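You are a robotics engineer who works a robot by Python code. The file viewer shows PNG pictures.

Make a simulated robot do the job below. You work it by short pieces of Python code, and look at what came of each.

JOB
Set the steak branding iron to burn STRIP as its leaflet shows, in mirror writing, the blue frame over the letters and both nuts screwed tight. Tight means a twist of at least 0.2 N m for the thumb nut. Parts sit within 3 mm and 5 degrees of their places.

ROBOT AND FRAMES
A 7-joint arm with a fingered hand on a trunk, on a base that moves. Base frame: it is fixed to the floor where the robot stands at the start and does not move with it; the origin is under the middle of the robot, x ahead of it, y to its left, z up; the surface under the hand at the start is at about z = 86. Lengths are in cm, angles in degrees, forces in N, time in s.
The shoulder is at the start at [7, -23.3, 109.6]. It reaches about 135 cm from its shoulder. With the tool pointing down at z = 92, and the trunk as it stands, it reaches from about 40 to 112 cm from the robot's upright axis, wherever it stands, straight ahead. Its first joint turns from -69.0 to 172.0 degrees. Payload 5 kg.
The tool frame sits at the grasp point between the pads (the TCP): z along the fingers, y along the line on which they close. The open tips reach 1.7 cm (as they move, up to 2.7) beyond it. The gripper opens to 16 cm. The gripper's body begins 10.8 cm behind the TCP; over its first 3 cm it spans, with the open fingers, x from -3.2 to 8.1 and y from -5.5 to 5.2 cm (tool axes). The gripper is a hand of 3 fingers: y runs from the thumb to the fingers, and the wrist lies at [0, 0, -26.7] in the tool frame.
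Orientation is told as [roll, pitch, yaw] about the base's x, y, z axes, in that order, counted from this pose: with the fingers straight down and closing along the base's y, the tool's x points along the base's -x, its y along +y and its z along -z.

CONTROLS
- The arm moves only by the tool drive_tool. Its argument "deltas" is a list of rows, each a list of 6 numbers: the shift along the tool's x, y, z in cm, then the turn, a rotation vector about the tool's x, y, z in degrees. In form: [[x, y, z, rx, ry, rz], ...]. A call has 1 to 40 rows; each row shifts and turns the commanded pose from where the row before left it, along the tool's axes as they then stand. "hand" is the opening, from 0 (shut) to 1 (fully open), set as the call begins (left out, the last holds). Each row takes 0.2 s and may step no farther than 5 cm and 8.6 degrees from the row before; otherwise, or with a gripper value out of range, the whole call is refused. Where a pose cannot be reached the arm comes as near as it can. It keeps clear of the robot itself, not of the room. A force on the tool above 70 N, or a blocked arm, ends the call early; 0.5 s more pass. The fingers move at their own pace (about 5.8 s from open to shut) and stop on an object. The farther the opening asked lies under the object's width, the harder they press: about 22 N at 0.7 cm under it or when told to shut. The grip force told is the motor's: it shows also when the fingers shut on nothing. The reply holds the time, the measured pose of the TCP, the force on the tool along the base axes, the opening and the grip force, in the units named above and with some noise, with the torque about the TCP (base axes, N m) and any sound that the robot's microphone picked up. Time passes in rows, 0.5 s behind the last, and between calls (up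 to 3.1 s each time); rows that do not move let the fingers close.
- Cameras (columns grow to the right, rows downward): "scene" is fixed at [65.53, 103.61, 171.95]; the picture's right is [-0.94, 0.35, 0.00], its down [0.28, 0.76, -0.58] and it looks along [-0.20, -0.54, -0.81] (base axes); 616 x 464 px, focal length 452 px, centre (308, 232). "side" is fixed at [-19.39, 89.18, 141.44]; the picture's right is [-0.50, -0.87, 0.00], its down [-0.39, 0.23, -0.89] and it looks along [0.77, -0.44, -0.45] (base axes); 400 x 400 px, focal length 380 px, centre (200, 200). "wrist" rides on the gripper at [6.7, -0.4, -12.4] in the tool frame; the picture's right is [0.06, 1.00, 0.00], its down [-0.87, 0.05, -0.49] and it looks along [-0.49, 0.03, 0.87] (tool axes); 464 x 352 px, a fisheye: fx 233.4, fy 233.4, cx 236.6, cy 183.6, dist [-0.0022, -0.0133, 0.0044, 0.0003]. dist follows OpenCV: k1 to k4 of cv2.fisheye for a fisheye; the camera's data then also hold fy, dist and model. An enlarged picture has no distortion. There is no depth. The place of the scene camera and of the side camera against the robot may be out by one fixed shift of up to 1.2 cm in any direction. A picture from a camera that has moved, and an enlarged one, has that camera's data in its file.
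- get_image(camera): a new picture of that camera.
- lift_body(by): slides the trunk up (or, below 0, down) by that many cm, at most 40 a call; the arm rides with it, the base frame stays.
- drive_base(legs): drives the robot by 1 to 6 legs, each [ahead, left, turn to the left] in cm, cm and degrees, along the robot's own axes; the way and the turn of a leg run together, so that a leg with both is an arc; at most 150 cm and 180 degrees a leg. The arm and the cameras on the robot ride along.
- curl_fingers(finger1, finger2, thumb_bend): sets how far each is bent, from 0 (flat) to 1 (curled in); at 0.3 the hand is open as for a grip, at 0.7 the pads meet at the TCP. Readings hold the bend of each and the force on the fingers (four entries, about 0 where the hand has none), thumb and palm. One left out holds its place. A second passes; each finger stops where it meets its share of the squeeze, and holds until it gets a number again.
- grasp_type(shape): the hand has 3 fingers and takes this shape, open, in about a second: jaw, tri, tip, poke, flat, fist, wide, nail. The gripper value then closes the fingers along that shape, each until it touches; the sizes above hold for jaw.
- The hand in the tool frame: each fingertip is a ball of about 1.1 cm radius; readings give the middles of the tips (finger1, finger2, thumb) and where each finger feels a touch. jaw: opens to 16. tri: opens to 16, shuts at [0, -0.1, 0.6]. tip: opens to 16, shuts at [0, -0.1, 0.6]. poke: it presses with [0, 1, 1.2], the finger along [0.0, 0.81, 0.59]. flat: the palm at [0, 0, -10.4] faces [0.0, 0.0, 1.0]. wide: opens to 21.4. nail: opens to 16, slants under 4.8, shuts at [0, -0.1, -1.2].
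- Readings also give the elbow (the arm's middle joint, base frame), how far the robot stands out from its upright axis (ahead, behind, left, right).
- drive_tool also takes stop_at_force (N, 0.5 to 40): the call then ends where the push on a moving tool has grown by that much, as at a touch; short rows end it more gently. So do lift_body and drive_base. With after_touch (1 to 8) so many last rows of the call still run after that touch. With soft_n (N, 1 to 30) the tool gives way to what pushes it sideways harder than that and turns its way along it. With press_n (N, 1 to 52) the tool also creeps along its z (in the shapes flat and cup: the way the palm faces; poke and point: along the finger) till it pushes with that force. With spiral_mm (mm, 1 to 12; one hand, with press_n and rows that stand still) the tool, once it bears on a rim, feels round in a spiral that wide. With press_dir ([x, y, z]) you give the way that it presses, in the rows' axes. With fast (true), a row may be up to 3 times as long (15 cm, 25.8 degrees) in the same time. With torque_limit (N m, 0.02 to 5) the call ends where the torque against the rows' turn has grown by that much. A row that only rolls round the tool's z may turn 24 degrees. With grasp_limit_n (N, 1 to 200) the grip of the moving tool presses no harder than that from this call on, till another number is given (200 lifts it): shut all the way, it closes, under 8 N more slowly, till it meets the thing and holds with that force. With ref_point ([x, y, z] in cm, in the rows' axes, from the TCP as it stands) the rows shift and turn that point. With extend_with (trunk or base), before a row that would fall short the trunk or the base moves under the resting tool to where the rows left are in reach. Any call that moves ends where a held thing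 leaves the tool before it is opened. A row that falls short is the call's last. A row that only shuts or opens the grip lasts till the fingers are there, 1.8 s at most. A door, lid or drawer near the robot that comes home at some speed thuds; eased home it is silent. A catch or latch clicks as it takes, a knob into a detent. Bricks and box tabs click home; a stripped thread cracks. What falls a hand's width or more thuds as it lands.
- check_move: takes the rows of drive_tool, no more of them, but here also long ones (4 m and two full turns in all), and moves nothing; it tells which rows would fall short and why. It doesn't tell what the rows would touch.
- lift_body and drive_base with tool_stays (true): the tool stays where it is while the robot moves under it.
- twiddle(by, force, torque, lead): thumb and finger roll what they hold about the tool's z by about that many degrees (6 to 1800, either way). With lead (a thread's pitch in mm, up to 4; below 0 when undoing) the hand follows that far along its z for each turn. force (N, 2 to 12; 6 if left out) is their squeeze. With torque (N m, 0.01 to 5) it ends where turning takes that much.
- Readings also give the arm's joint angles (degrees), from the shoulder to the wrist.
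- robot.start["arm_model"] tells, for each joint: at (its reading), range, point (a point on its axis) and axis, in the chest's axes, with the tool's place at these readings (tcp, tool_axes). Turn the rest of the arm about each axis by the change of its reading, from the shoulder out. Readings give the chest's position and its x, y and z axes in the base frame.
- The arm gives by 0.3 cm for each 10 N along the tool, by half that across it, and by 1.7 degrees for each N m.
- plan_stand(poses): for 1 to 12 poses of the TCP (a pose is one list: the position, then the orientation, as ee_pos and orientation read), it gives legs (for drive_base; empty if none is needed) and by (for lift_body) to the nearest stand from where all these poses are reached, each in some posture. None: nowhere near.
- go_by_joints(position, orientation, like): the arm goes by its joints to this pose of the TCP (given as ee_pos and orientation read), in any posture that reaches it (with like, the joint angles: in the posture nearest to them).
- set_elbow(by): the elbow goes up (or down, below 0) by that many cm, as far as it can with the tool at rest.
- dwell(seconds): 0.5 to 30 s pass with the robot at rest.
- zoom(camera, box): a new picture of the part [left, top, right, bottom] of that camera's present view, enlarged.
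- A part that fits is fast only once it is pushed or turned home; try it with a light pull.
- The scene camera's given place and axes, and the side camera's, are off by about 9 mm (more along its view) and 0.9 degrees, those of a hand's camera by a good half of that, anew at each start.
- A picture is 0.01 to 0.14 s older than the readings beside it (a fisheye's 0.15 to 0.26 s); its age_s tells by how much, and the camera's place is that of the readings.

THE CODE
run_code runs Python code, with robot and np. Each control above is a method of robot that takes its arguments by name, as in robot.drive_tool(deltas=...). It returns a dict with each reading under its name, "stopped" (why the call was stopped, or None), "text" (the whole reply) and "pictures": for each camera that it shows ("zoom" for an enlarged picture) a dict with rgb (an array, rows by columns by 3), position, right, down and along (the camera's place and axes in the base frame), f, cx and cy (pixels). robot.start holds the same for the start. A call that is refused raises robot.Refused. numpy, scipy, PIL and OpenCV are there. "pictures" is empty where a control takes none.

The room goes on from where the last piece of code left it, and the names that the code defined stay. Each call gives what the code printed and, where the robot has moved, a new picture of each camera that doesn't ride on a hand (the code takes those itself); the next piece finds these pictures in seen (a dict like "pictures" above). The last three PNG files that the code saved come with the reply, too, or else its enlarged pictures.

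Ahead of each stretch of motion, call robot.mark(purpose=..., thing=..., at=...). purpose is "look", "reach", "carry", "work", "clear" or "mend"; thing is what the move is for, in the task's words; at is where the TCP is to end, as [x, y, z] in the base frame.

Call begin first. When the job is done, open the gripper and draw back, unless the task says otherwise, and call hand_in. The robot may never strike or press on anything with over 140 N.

Request:
begin()

```text
The code runs in /workdir/runs/start0.
clock: 0.0
ee_pos: [65.9, 21.9, 118.15]
orientation: [0.0, 0.1, -0.1]
wrist_force: [0.0, -0.7, 0.4]
wrist_torque: [-0.04, -0.01, 0.0]
finger_gap: 16.0
grip_force: 0.0
shape: jaw
bend: [0.3, 0.3, 0.3]
finger forces: [0.1, 0.0, 0.1, 0.0, 0.0, 0.0]
fingertips: [[1.5, 9.01, 0.78], [-1.48, 9.04, 0.72], [-0.07, -9.19, 0.51]]
joint angles: [139.0, -2.7, -104.6, 80.3, -83.7, 50.8, 79.3]
elbow: [44.57, -16.97, 151.0]
trunk travel left (down, up): [-48.6, 45.4]
robot x, y, heading: [-0.09, 0.16, 0.3]
stands out: [71.8, 28.0, 32.1, 30.6]
chest position: [0.43, -0.07, 109.45]
chest axes: [[1.0, 0.0, -0.004], [0.0, 1.0, 0.0008], [0.004, -0.0008, 1.0]]
at 0 s; pictures: scene, side
```

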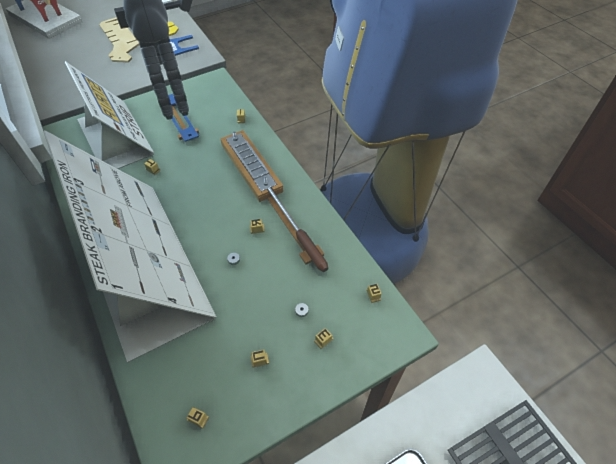

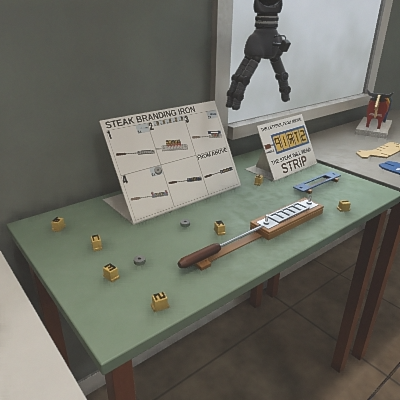

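```python
from PIL import Image
import cv2
def save(p,name,scale=1):
    im=Image.fromarray(np.asarray(p['rgb']).astype(np.uint8))
    if scale!=1: im=im.resize((int(im.width*scale),int(im.height*scale)),Image.LANCZOS)
    im.save(name)
print(robot.start.keys())
print(robot.start['arm_model'])
r=robot.zoom(camera='side',box=[95,90,245,240]); print(r['text']); z1=r['pictures']['zoom']; save(z1,'a.png',2)
print({k:v for k,v in z1.items() if k!='rgb'}, z1['rgb'].shape)
r=robot.zoom(camera='side',box=[250,110,325,185]); z2=r['pictures']['zoom']; save(z2,'b.png',2)
r=robot.get_image(camera='wrist'); w0=r['pictures']['wrist']; save(w0,'c.png',2)
print({k:v for k,v in w0.items() if k!='rgb'})
```

```text
dict_keys(['stopped', 'text', 'clock', 'ee_pos', 'orientation', 'wrist_force', 'wrist_torque', 'finger_gap', 'grip_force', 'shape', 'bend', 'finger forces', 'fingertips', 'joint angles', 'elbow', 'trunk travel left (down, up)', 'robot x, y, heading', 'stands out', 'chest position', 'chest axes', 'pictures', 'arm_model'])
{'at': [138.98, -2.72, -104.57, 80.28, -83.66, 50.78, 79.34], 'range': [[-66.0, 170.0], [-23.0, 147.0], [-147.0, 147.0], [2.0, 144.0], [-84.0, 84.0], [-115.0, 115.0], [-172.0, 172.0]], 'point': [[6.56, -14.44, 0.09], [6.56, -23.23, 0.1], [17.55, -22.42, 12.84], [43.81, -16.89, 41.82], [57.51, 23.43, 41.82], [64.72, 22.08, 35.91], [64.76, 22.07, 30.41]], 'axis': [[0.0, -1.0, 0.0008], [0.7572, -0.0005, -0.6532], [0.6525, 0.0481, 0.7563], [-0.7406, 0.2517, 0.623], [0.616, -0.1158, 0.7792], [0.1849, 0.9828, -0.0001], [0.007, -0.0014, -1.0]], 'slides': [False, False, False, False, False, False, False], 'tcp': [64.91, 22.04, 9.24], 'tool_axes': [[-1.0, -0.0001, -0.007], [-0.0001, 1.0, -0.0014], [0.007, -0.0014, -1.0]]}
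2.67 times; it has an f, cx and cy of its own
{'position': array([-19.39,  89.18, 141.44]), 'right': array([-0.4975, -0.8675,  0.    ]), 'down': array([-0.3929,  0.2254, -0.8915]), 'along': array([ 0.7734, -0.4436, -0.453 ]), 'f': 1012.6, 'cx': 280.0, 'cy': 293.3, 'age_s': 0.069} (400, 400, 3)
{'position': array([ 59.13,  21.49, 130.69]), 'right': array([-6.200e-02,  9.981e-01, -1.000e-04]), 'down': array([0.8702, 0.0541, 0.4898]), 'along': array([ 0.4889,  0.0302, -0.8719]), 'f': 233.4, 'cx': 236.6, 'cy': 183.6, 'fy': 233.4, 'dist': array([-0.0022, -0.0133,  0.0044,  0.0003]), 'model': 'fisheye', 'age_s': 0.248}
at 0 s; pictures: a.png, b.png, c.png
```

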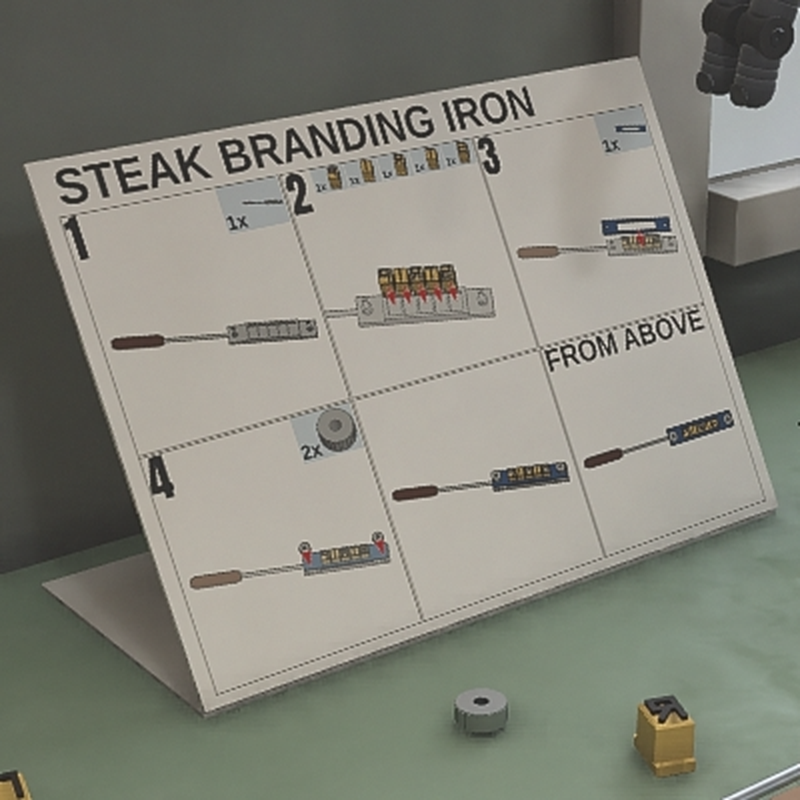

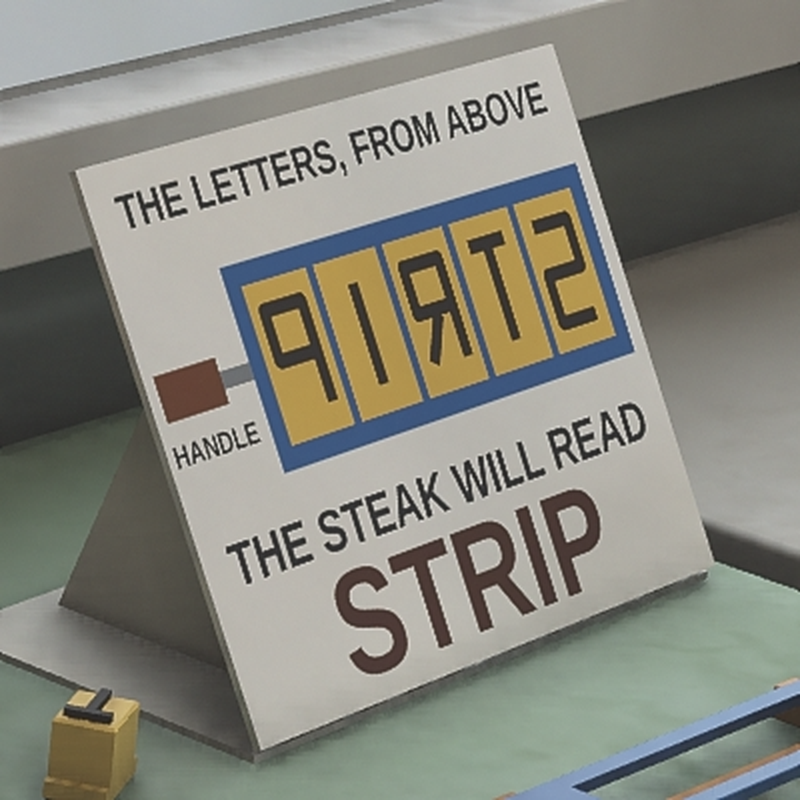

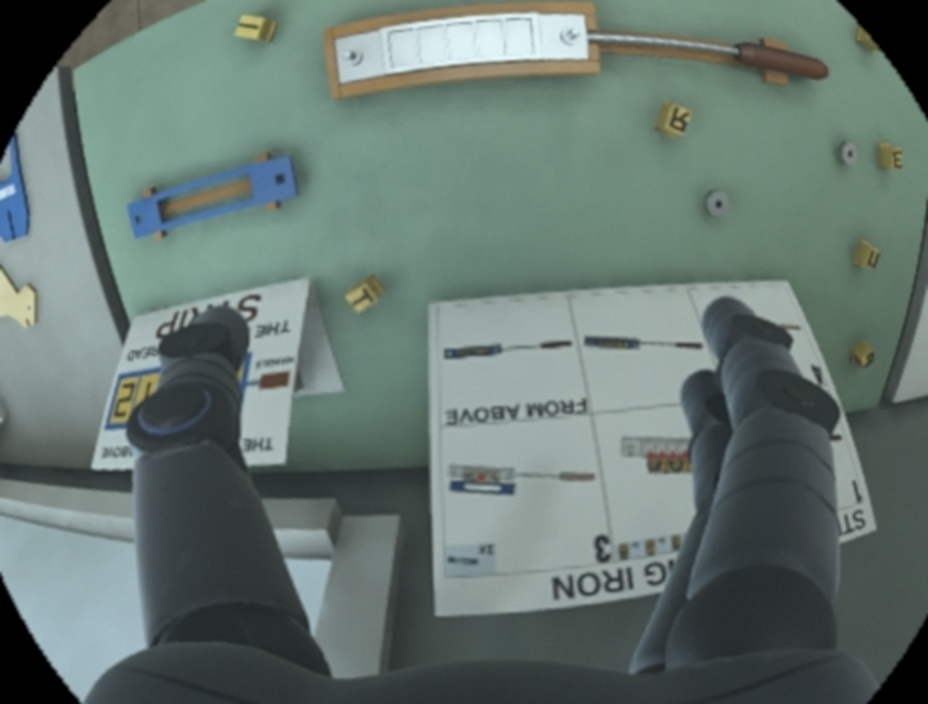

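```python
def zm(cam,box):
    return robot.zoom(camera=cam,box=[float(b) for b in box])['pictures']['zoom']
def zc(cam,u,v,w):
    asp={'scene':464/616,'side':1,'wrist':352/464}[cam]
    return zm(cam,[u-w/2,v-w*asp/2,u+w/2,v+w*asp/2])
def montage(ps,name,cols=3,scale=1):
    ims=[np.asarray(p['rgb'] if isinstance(p,dict) else p).astype(np.uint8) for p in ps]
    h=max(i.shape[0] for i in ims); w=max(i.shape[1] for i in ims)
    rows=(len(ims)+cols-1)//cols
    M=np.zeros((rows*h,cols*w,3),np.uint8)
    for k,i in enumerate(ims): M[(k//cols)*h:(k//cols)*h+i.shape[0],(k%cols)*w:(k%cols)*w+i.shape[1]]=i
    save({'rgb':M},name,scale)
pts={'I':(241,115),'T':(152,166),'R':(256,225),'S':(375,292),'E':(324,337),'U':(260,357),'P':(197,418),'n1':(233,258),'n2':(302,310)}
ZS={k:zc('scene',*v,60) for k,v in pts.items()}
print(ZS['I']['rgb'].shape,ZS['I']['f'])
montage(list(ZS.values()),'a.png',3,0.8)
ZS['iron']=zc('scene',252,165,110); ZS['frame']=zc('scene',183,120,100)
montage([ZS['iron'],ZS['frame']],'b.png',2,1.4)
ZD={'iron':zc('side',287,215,85),'frame':zc('side',318,183,66),'l2':zc('side',172,135,60),'l3':zc('side',205,150,70)}
montage(list(ZD.values()),'c.png',2,1.8)
```

```text
(464, 616, 3) 4636.8
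at 0 s; pictures: a.png, b.png, c.png
```

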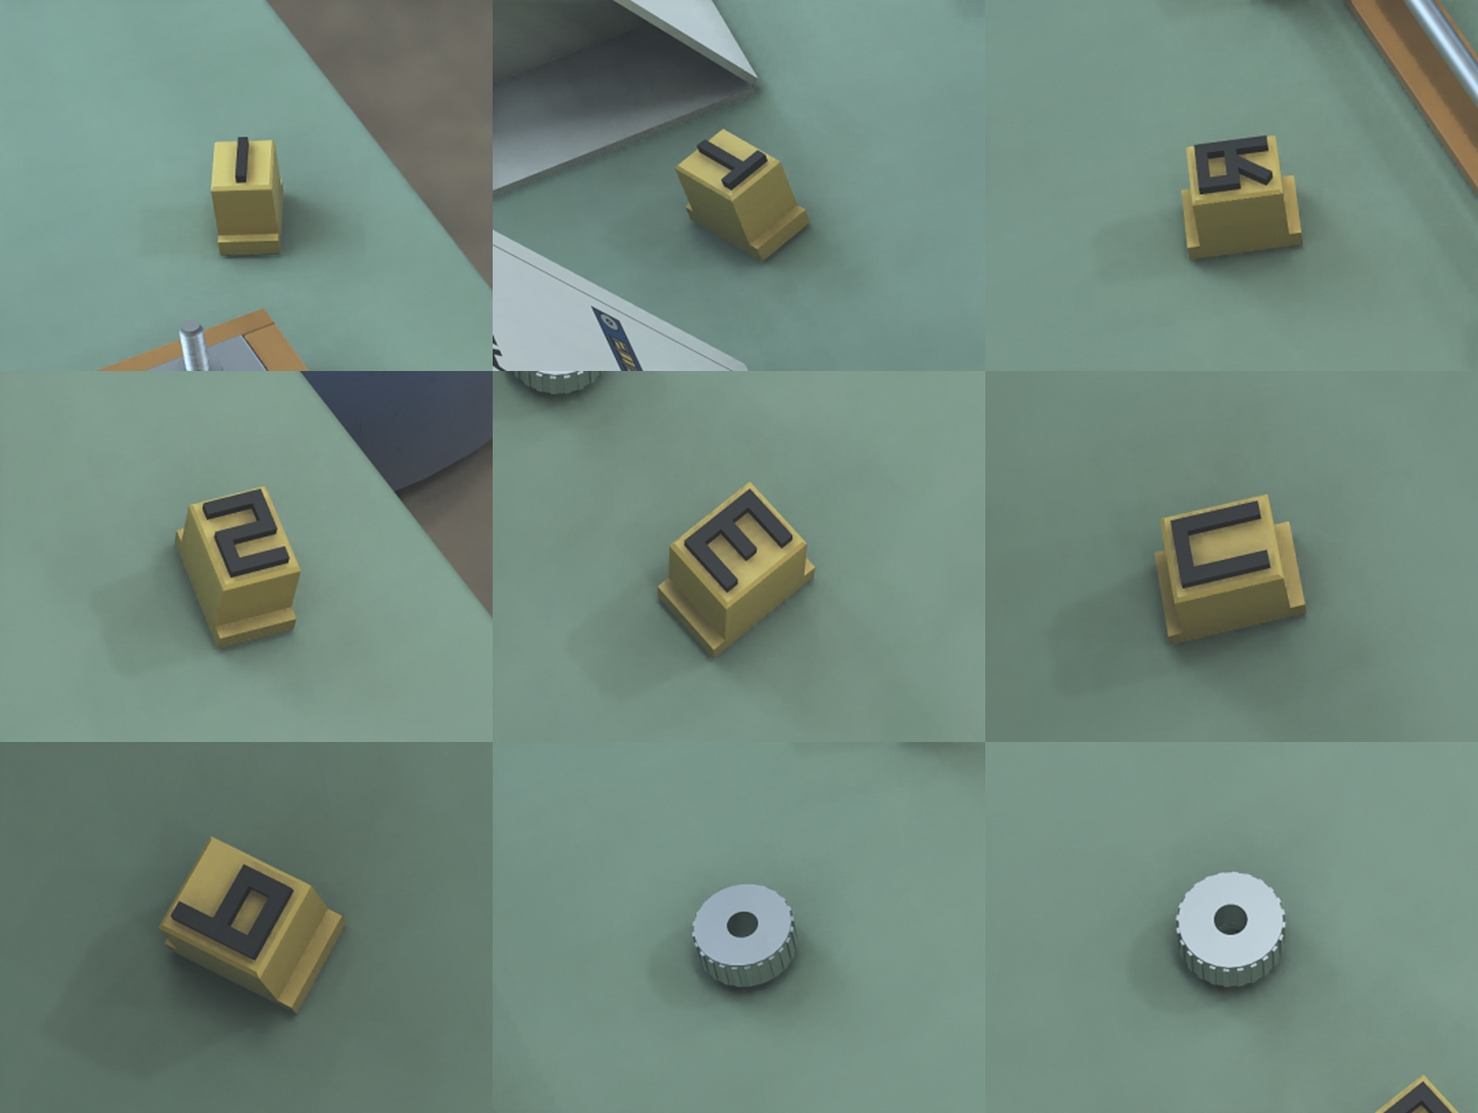

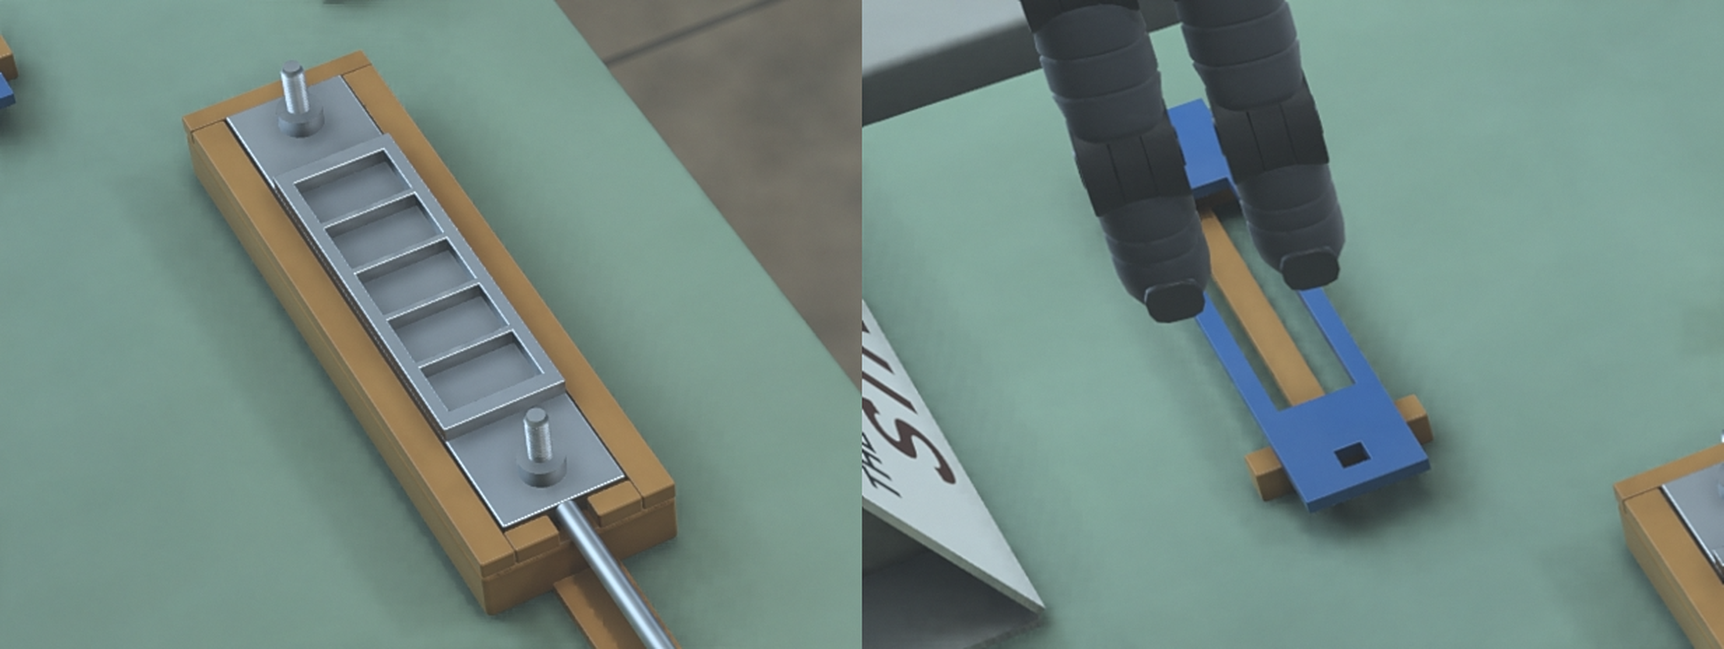

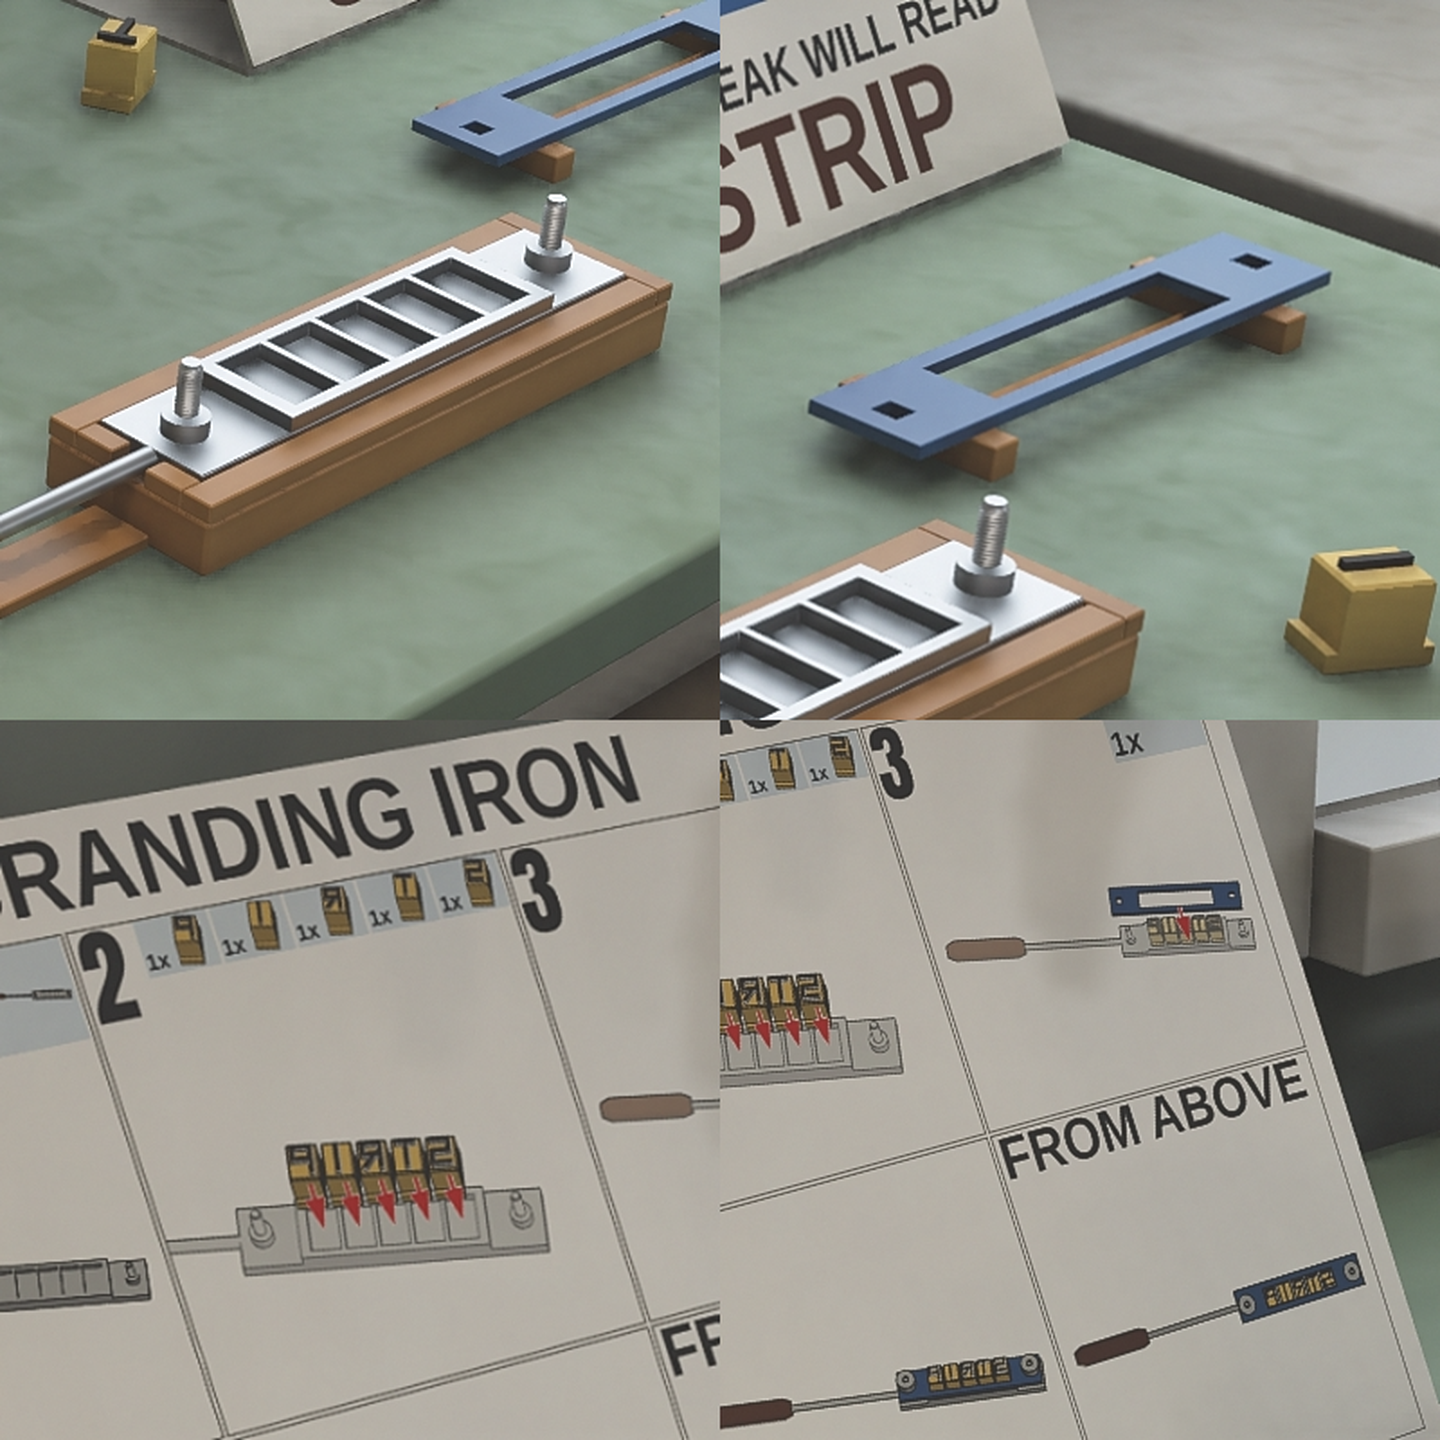

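```python
ZW={'iron':zc('wrist',232,40,150),'frame':zc('wrist',107,100,100)}
for k,p in ZW.items(): print({a:b for a,b in p.items() if a!='rgb'},p['rgb'].shape)
montage(list(ZW.values()),'a.png',2,2)
wp={'I':(128,18),'T':(182,147),'R':(337,60),'n1':(358,102),'n2':(424,77),'P':(431,177)}
for k,v in wp.items(): ZW[k]=zc('wrist',*v,45)
montage([ZW[k] for k in wp],'b.png',3,1.2)
sp={'I':(344,205),'T':(259,180),'R':(220,228),'S':(159,301),'E':(111,271),'U':(96,241),'P':(58,224),'n1':(185,223),'n2':(140,261)}
for k,v in sp.items(): ZD[k]=zc('side',*v,40)
montage([ZD[k] for k in sp],'c.png',3,1.2)
```

```text
Traceback (most recent call last):
  File "code3", line 1, in <module>
    ZW={'iron':zc('wrist',232,40,150),'frame':zc('wrist',107,100,100)}
               ~~^^^^^^^^^^^^^^^^^^^^
  File "code2", line 5, in zc
    return zm(cam,[u-w/2,v-w*asp/2,u+w/2,v+w*asp/2])
  File "code2", line 2, in zm
    return robot.zoom(camera=cam,box=[float(b) for b in box])['pictures']['zoom']
           ~~~~~~~~~~^^^^^^^^^^^^^^^^^^^^^^^^^^^^^^^^^^^^^^^^
Refused: -16.89655172413793 is not a number from 0 to 352
at 0 s; pictures: none, as the robot has not moved
```

```python
SZ={'scene':(616,464),'side':(400,400),'wrist':(464,352)}
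def zc(cam,u,v,w):
    W,H=SZ[cam]; h=w*H/W
    u=min(max(u,w/2+.01),W-w/2-.01); v=min(max(v,h/2+.01),H-h/2-.01)
    return zm(cam,[u-w/2,v-h/2,u+w/2,v+h/2])
ZW={'iron':zc('wrist',232,40,150),'frame':zc('wrist',107,100,100)}
for k,p in ZW.items(): print({a:b for a,b in p.items() if a!='rgb'},p['rgb'].shape)
montage(list(ZW.values()),'a.png',2,2)
wp={'I':(128,18),'T':(182,147),'R':(337,60),'n1':(358,102),'n2':(424,77),'P':(431,177)}
for k,v in wp.items(): ZW[k]=zc('wrist',*v,45)
montage([ZW[k] for k in wp],'b.png',3,1.2)
sp={'I':(344,205),'T':(259,180),'R':(220,228),'S':(159,301),'E':(111,271),'U':(96,241),'P':(58,224),'n1':(185,223),'n2':(140,261)}
for k,v in sp.items(): ZD[k]=zc('side',*v,40)
montage([ZD[k] for k in sp],'c.png',3,1.2)
```

```text
{'position': array([ 59.13,  21.49, 130.69]), 'right': array([-6.200e-02,  9.981e-01, -1.000e-04]), 'down': array([0.8702, 0.0541, 0.4898]), 'along': array([ 0.4889,  0.0302, -0.8719]), 'f': 532.1, 'cx': 247.6, 'cy': 599.5, 'age_s': 0.248} (464, 464, 3)
{'position': array([ 59.13,  21.49, 130.69]), 'right': array([-6.200e-02,  9.981e-01, -1.000e-04]), 'down': array([0.8702, 0.0541, 0.4898]), 'along': array([ 0.4889,  0.0302, -0.8719]), 'f': 604.1, 'cx': 681.3, 'cy': 524.7, 'age_s': 0.248} (464, 464, 3)
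at 0 s; pictures: a.png, b.png, c.png
```

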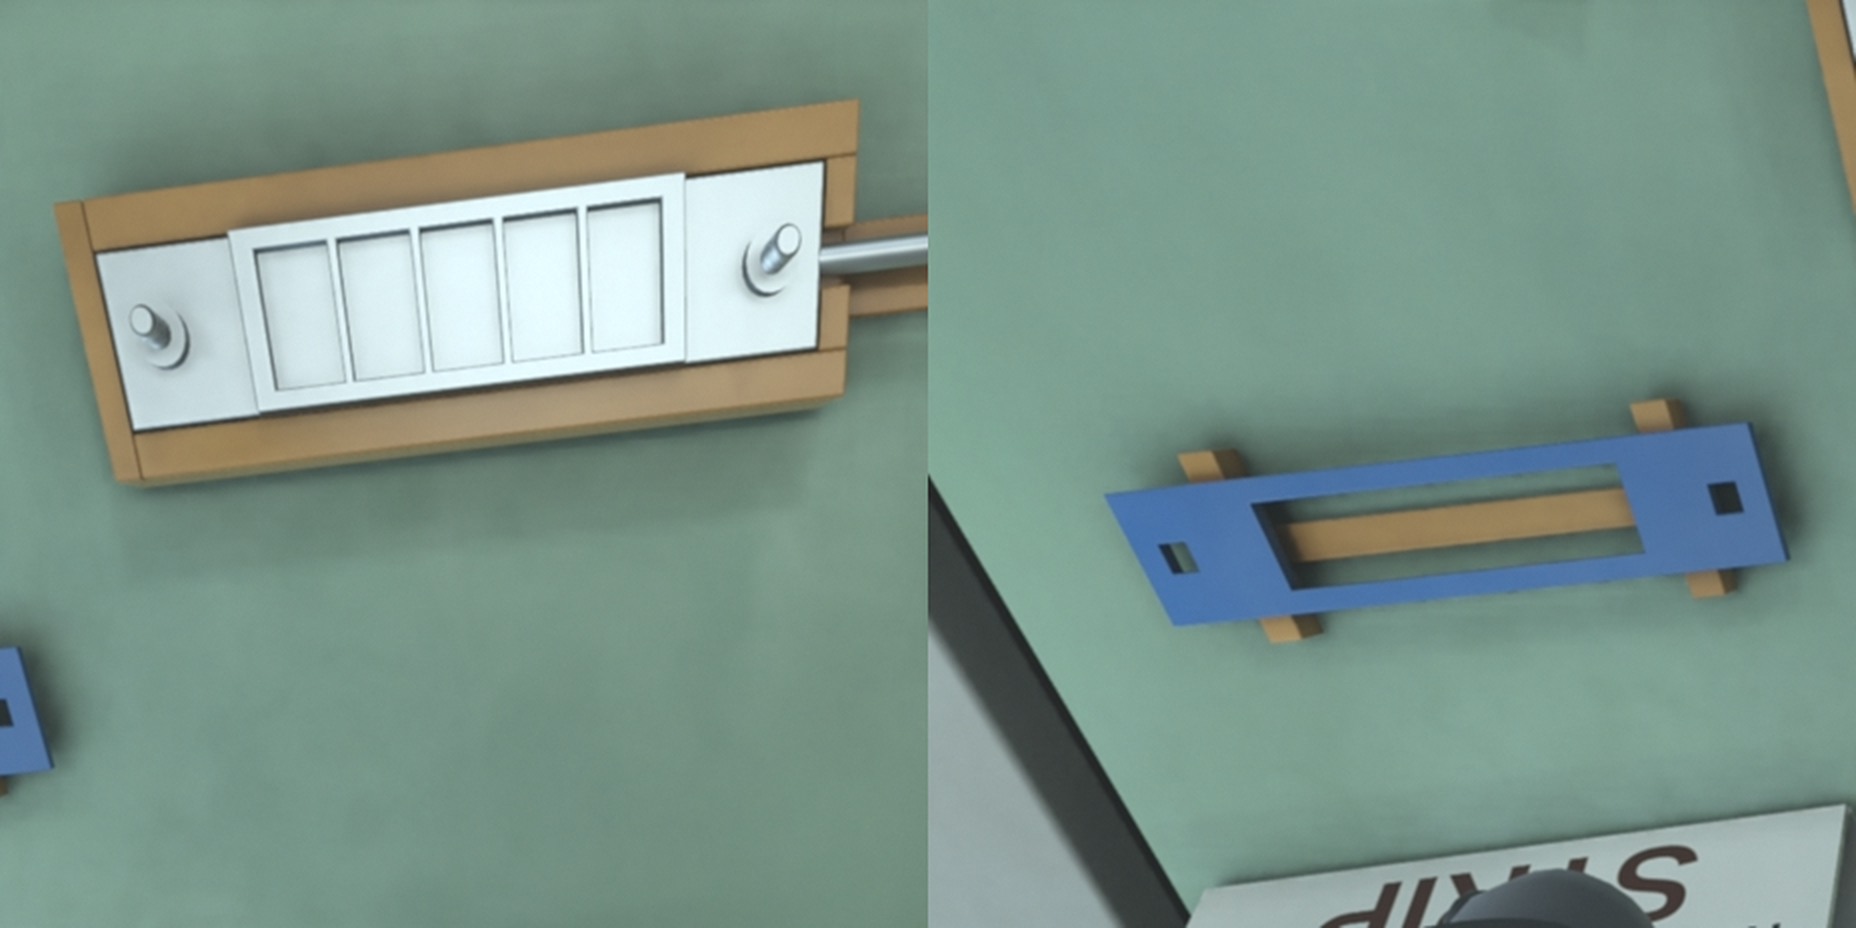

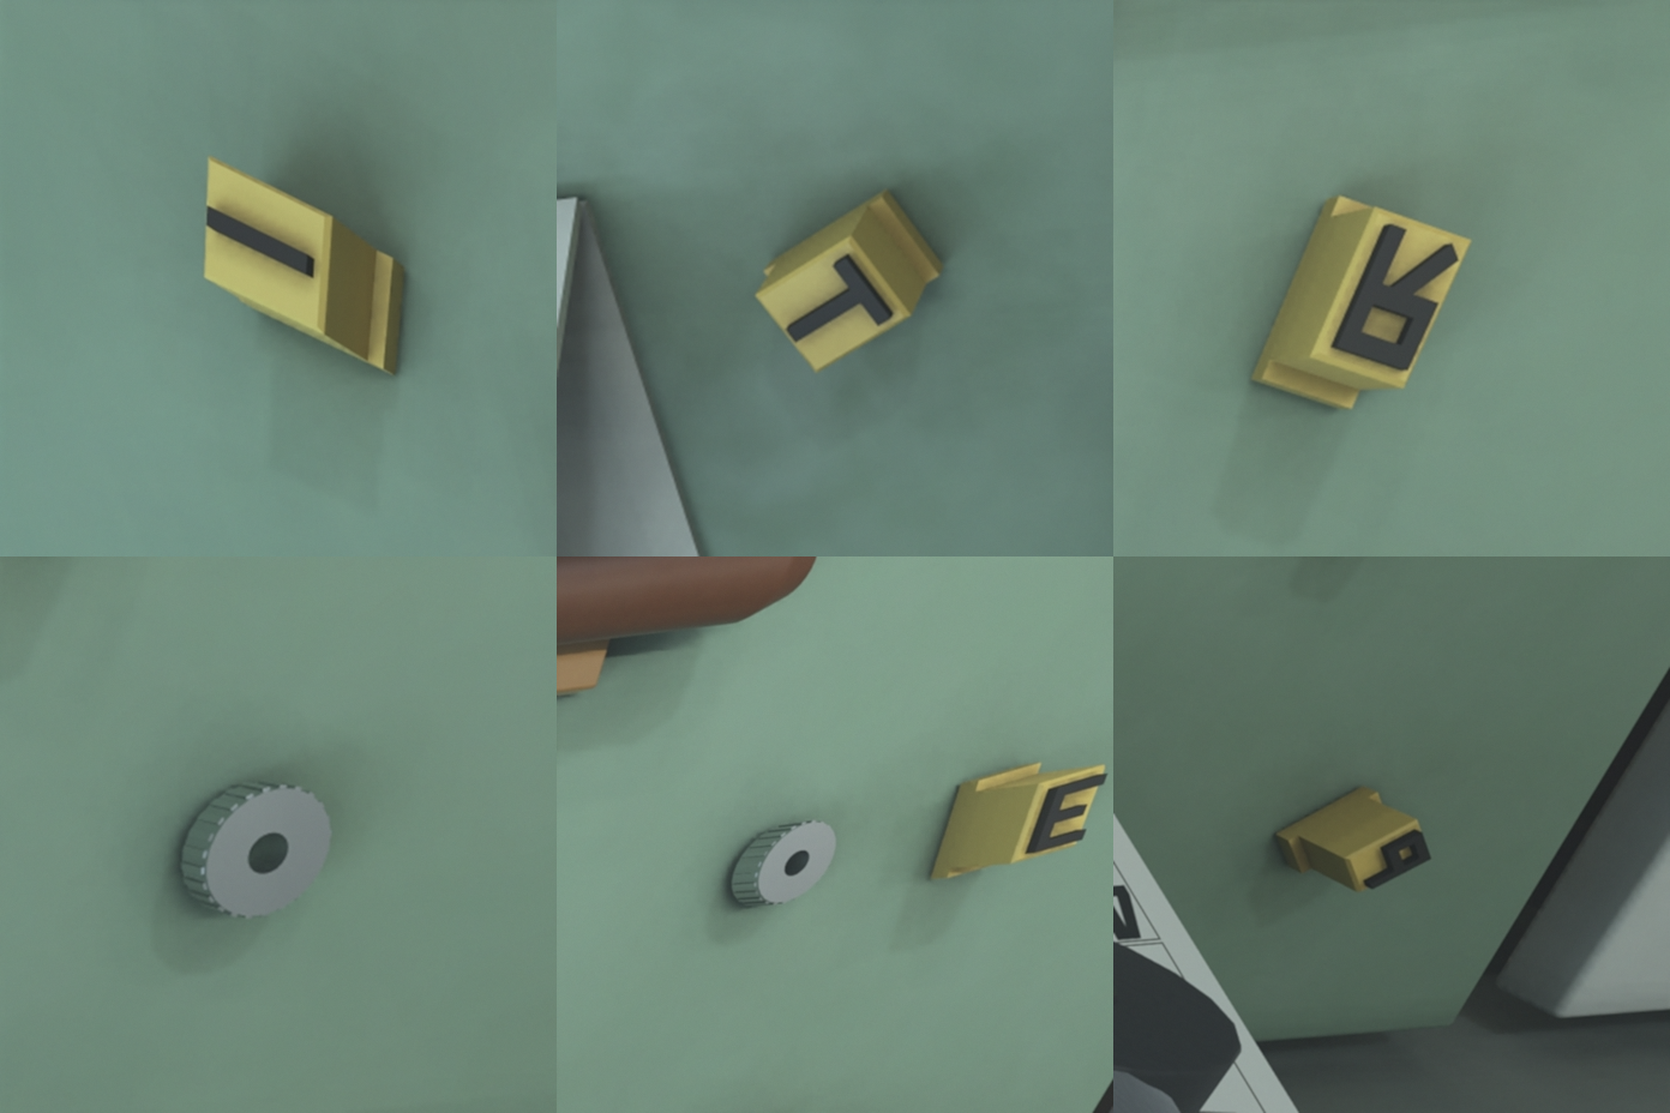

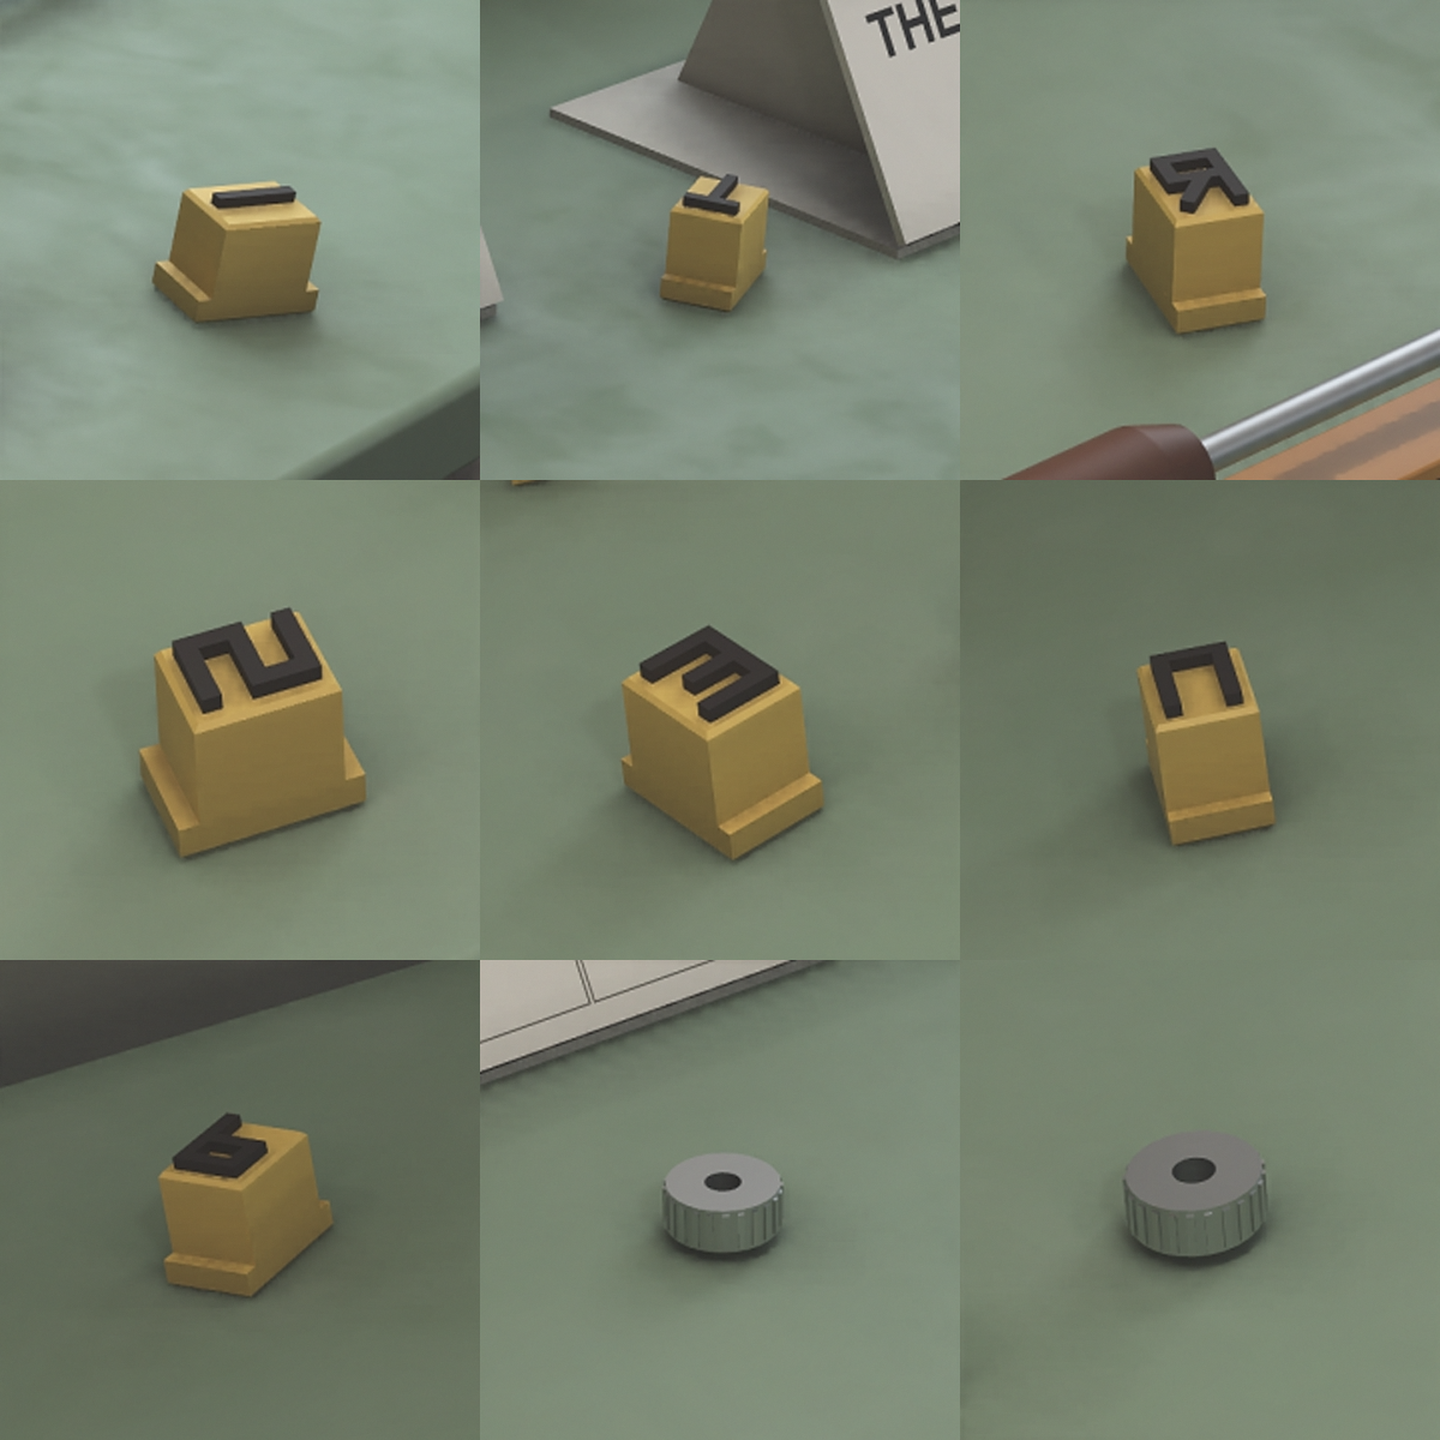

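```python
from scipy.spatial.transform import Rotation as Rot
from scipy.optimize import least_squares
np.set_printoptions(precision=3,suppress=True,linewidth=160)
R0=np.diag([-1.,1,-1])
def Rtool(o): return Rot.from_euler('xyz',o,degrees=True).as_matrix()@R0
def camR(p):
    M=np.stack([p['right'],p['down'],p['along']],1); U,_,Vt=np.linalg.svd(M); return U@Vt
def nrm(p,uv): return np.array([(uv[0]-p['cx'])/p['f'],(uv[1]-p['cy'])/p['f']])
def mp(p,x,y,s):
    H,W=p['rgb'].shape[:2]; return ((x/s)%W,(y/s)%H)
obs=[]
def add(name,cam,p,x,y,s): obs.append((name,cam,p,mp(p,x,y,s)))
for n,a,b,c in [('sA',(537,414),(191,360),(788,239)),('sB',(292,67),(557,198),(142,319)),
  ('k+-',(273,180),(455,247),(260,411)),('k--',(387,134),(553,294),(228,231)),('k-+',(565,381),(293,417),(685,173)),('k++',(446,430),None,(686,359)),
  ('p+-',(226,120),(523,228),(135,430)),('p--',(340,75),(626,273),(97,254)),('p-+',(623,477),(201,476),(823,163)),('p++',(505,526),(101,416),(816,347))]:
    add(n,'scene',ZS['iron'],*a,1.4)
    if b: add(n,'side',ZD['iron'],*b,1.8)
    add(n,'wrist',ZW['iron'],*c,2)
for n,k,a,b,c in [('n1','n1',(742,924),(722,1181),(268,853)),('n2','n2',(1230,919),(1193,1170),(797,863)),
  ('Ib1','I',(220,256),(153,283),(395,375)),('Ib2','I',(279,253),(198,321),None),
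  ('Tb1','T',(764,261),(661,297),(942,270)),('Tb2','T',(808,222),(732,310),(888,190)),
  ('Rb1','R',(1300,245),(1177,333),None),('Sb','S',(221,648),(142,775),None),('Sb2','S',(294,627),(183,857),None),
  ('Pb','P',(296,1014),(167,1281),None),('Pb2','P',(344,924),(252,1297),None)]:
    add(n,'scene',ZS[k],*a,.8); add(n,'side',ZD[k],*b,1.2)
    if c: add(n,'wrist',ZW[k],*c,1.2)
for n,a,b,c in [('f++',(1307,502),(810,402),(1786,560)),('f-+',(1428,457),(918,447),(1749,422)),('f--',(1201,99),(1332,271),(1105,494)),('f+-',None,(1225,233),(1173,626)),('hA',(1351,455),(894,410),(1726,498)),('hB',None,(1250,261),(1179,558))]:
    if a: add(n,'scene',ZS['frame'],*a,1.4)
    add(n,'side',ZD['frame'],*b,1.8); add(n,'wrist',ZW['frame'],*c,2)
names=sorted({o[0] for o in obs}); cams=['scene','side','wrist']
def res(x):
    out=[]
    for n,cam,p,uv in obs:
        d=x[6*cams.index(cam):][:6]; X=x[18+3*names.index(n):][:3]
        R=camR(p)@Rot.from_rotvec(np.radians(d[3:])).as_matrix(); q=R.T@(X-p['position']-d[:3])
        out+=list((q[:2]/q[2]-nrm(p,uv))*q[2]/0.04)
    out+=list(x[0:3]/1.0)+list(x[3:6]/.6)+list(x[6:9]/1.0)+list(x[9:12]/.6)+list(x[12:15]/.35)+list(x[15:18]/.35)
    return np.array(out)
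x0=np.r_[np.zeros(18),np.tile([55,30,87.],len(names))]
s=least_squares(res,x0); print(s.x[:18].reshape(3,6)); 
P0={n:s.x[18+3*i:][:3] for i,n in enumerate(names)}
for n in names: print(n,P0[n],[ (o[1],np.round(s.fun[2*i:2*i+2],1).tolist()) for i,o in enumerate(obs) if o[0]==n])
```

```text
[[ 0.574  0.996  1.076  0.501 -0.198  0.233]
 [ 1.56  -0.691 -0.763 -0.269 -0.016 -0.636]
 [-0.261 -0.037 -0.038 -0.102  0.322  0.044]]
Ib1 [49.677  1.834 86.012] [('scene', [0.1, -0.1]), ('side', [0.7, -0.2]), ('wrist', [0.5, 0.3])]
Ib2 [47.7    2.441 86.025] [('scene', [-0.0, -0.1]), ('side', [-0.0, 0.0])]
Pb [77.535 79.741 86.104] [('scene', [0.1, 0.2]), ('side', [0.2, -0.1])]
Pb2 [76.126 78.208 85.985] [('scene', [-0.1, -0.2]), ('side', [-0.2, 0.1])]
Rb1 [54.073 41.603 85.972] [('scene', [-0.0, -0.1]), ('side', [-0.0, 0.0])]
Sb [38.169 67.681 86.064] [('scene', [-0.1, -0.3]), ('side', [-0.3, 0.2])]
Sb2 [36.113 67.802 86.009] [('scene', [0.1, 0.2]), ('side', [0.1, -0.1])]
Tb1 [75.457 13.749 86.066] [('scene', [-1.5, -0.4]), ('side', [-0.1, 0.1]), ('wrist', [0.6, -1.5])]
Tb2 [73.757 12.57  86.08 ] [('scene', [0.8, -0.6]), ('side', [-1.0, 0.5]), ('wrist', [-0.6, 0.6])]
f++ [65.503  5.26  87.538] [('scene', [0.5, 1.0]), ('side', [0.5, -0.8]), ('wrist', [-0.2, 0.3])]
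f+- [ 68.926 -15.82   87.549] [('side', [-0.6, 0.2]), ('wrist', [-0.4, -0.2])]
f-+ [61.445  4.707 87.641] [('scene', [0.5, 1.4]), ('side', [0.8, -1.1]), ('wrist', [-0.2, 0.3])]
f-- [ 64.864 -16.359  87.612] [('scene', [0.2, -0.4]), ('side', [-0.3, 0.4]), ('wrist', [-0.1, 0.2])]
hA [63.719  3.598 87.601] [('scene', [0.6, -0.1]), ('side', [-0.4, 0.1]), ('wrist', [-0.4, 0.4])]
hB [ 66.691 -14.655  87.654] [('side', [1.1, -0.4]), ('wrist', [0.8, 0.3])]
k++ [52.026 27.134 89.297] [('scene', [-0.6, 0.2]), ('wrist', [0.0, -0.5])]
k+- [54.184 13.906 89.26 ] [('scene', [0.2, -1.2]), ('side', [-2.2, 1.0]), ('wrist', [-1.1, -0.5])]
k-+ [47.791 26.441 89.287] [('scene', [-0.1, 0.2]), ('side', [-0.4, -0.1]), ('wrist', [-0.4, -0.4])]
k-- [49.96  13.219 89.287] [('scene', [0.4, 0.2]), ('side', [0.9, -0.4]), ('wrist', [0.4, 0.6])]
n1 [62.878 46.851 87.319] [('scene', [0.3, 0.1]), ('side', [0.8, 0.2]), ('wrist', [0.4, 0.8])]
n2 [52.807 64.295 87.321] [('scene', [0.9, 0.2]), ('side', [0.2, -0.5]), ('wrist', [-0.2, 0.3])]
p++ [51.378 31.213 88.779] [('scene', [-1.1, -0.3]), ('side', [-0.2, 0.6]), ('wrist', [0.3, -0.6])]
p+- [54.888  9.846 88.711] [('scene', [-0.4, -0.9]), ('side', [-0.1, 0.7]), ('wrist', [0.5, -0.0])]
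p-+ [47.164 30.524 88.66 ] [('scene', [0.8, 0.2]), ('side', [0.0, -0.5]), ('wrist', [-0.3, 0.3])]
p-- [50.599  9.136 88.744] [('scene', [-0.4, 0.2]), ('side', [-0.1, 0.0]), ('wrist', [-0.0, -0.4])]
sA [49.504 29.335 91.276] [('scene', [-0.7, 0.4]), ('side', [0.4, 0.0]), ('wrist', [0.3, -0.4])]
sB [52.475 11.019 91.274] [('scene', [-0.3, -0.1]), ('side', [0.3, 0.1]), ('wrist', [0.3, -0.1])]
at 0 s; pictures: none, as the robot has not moved
```

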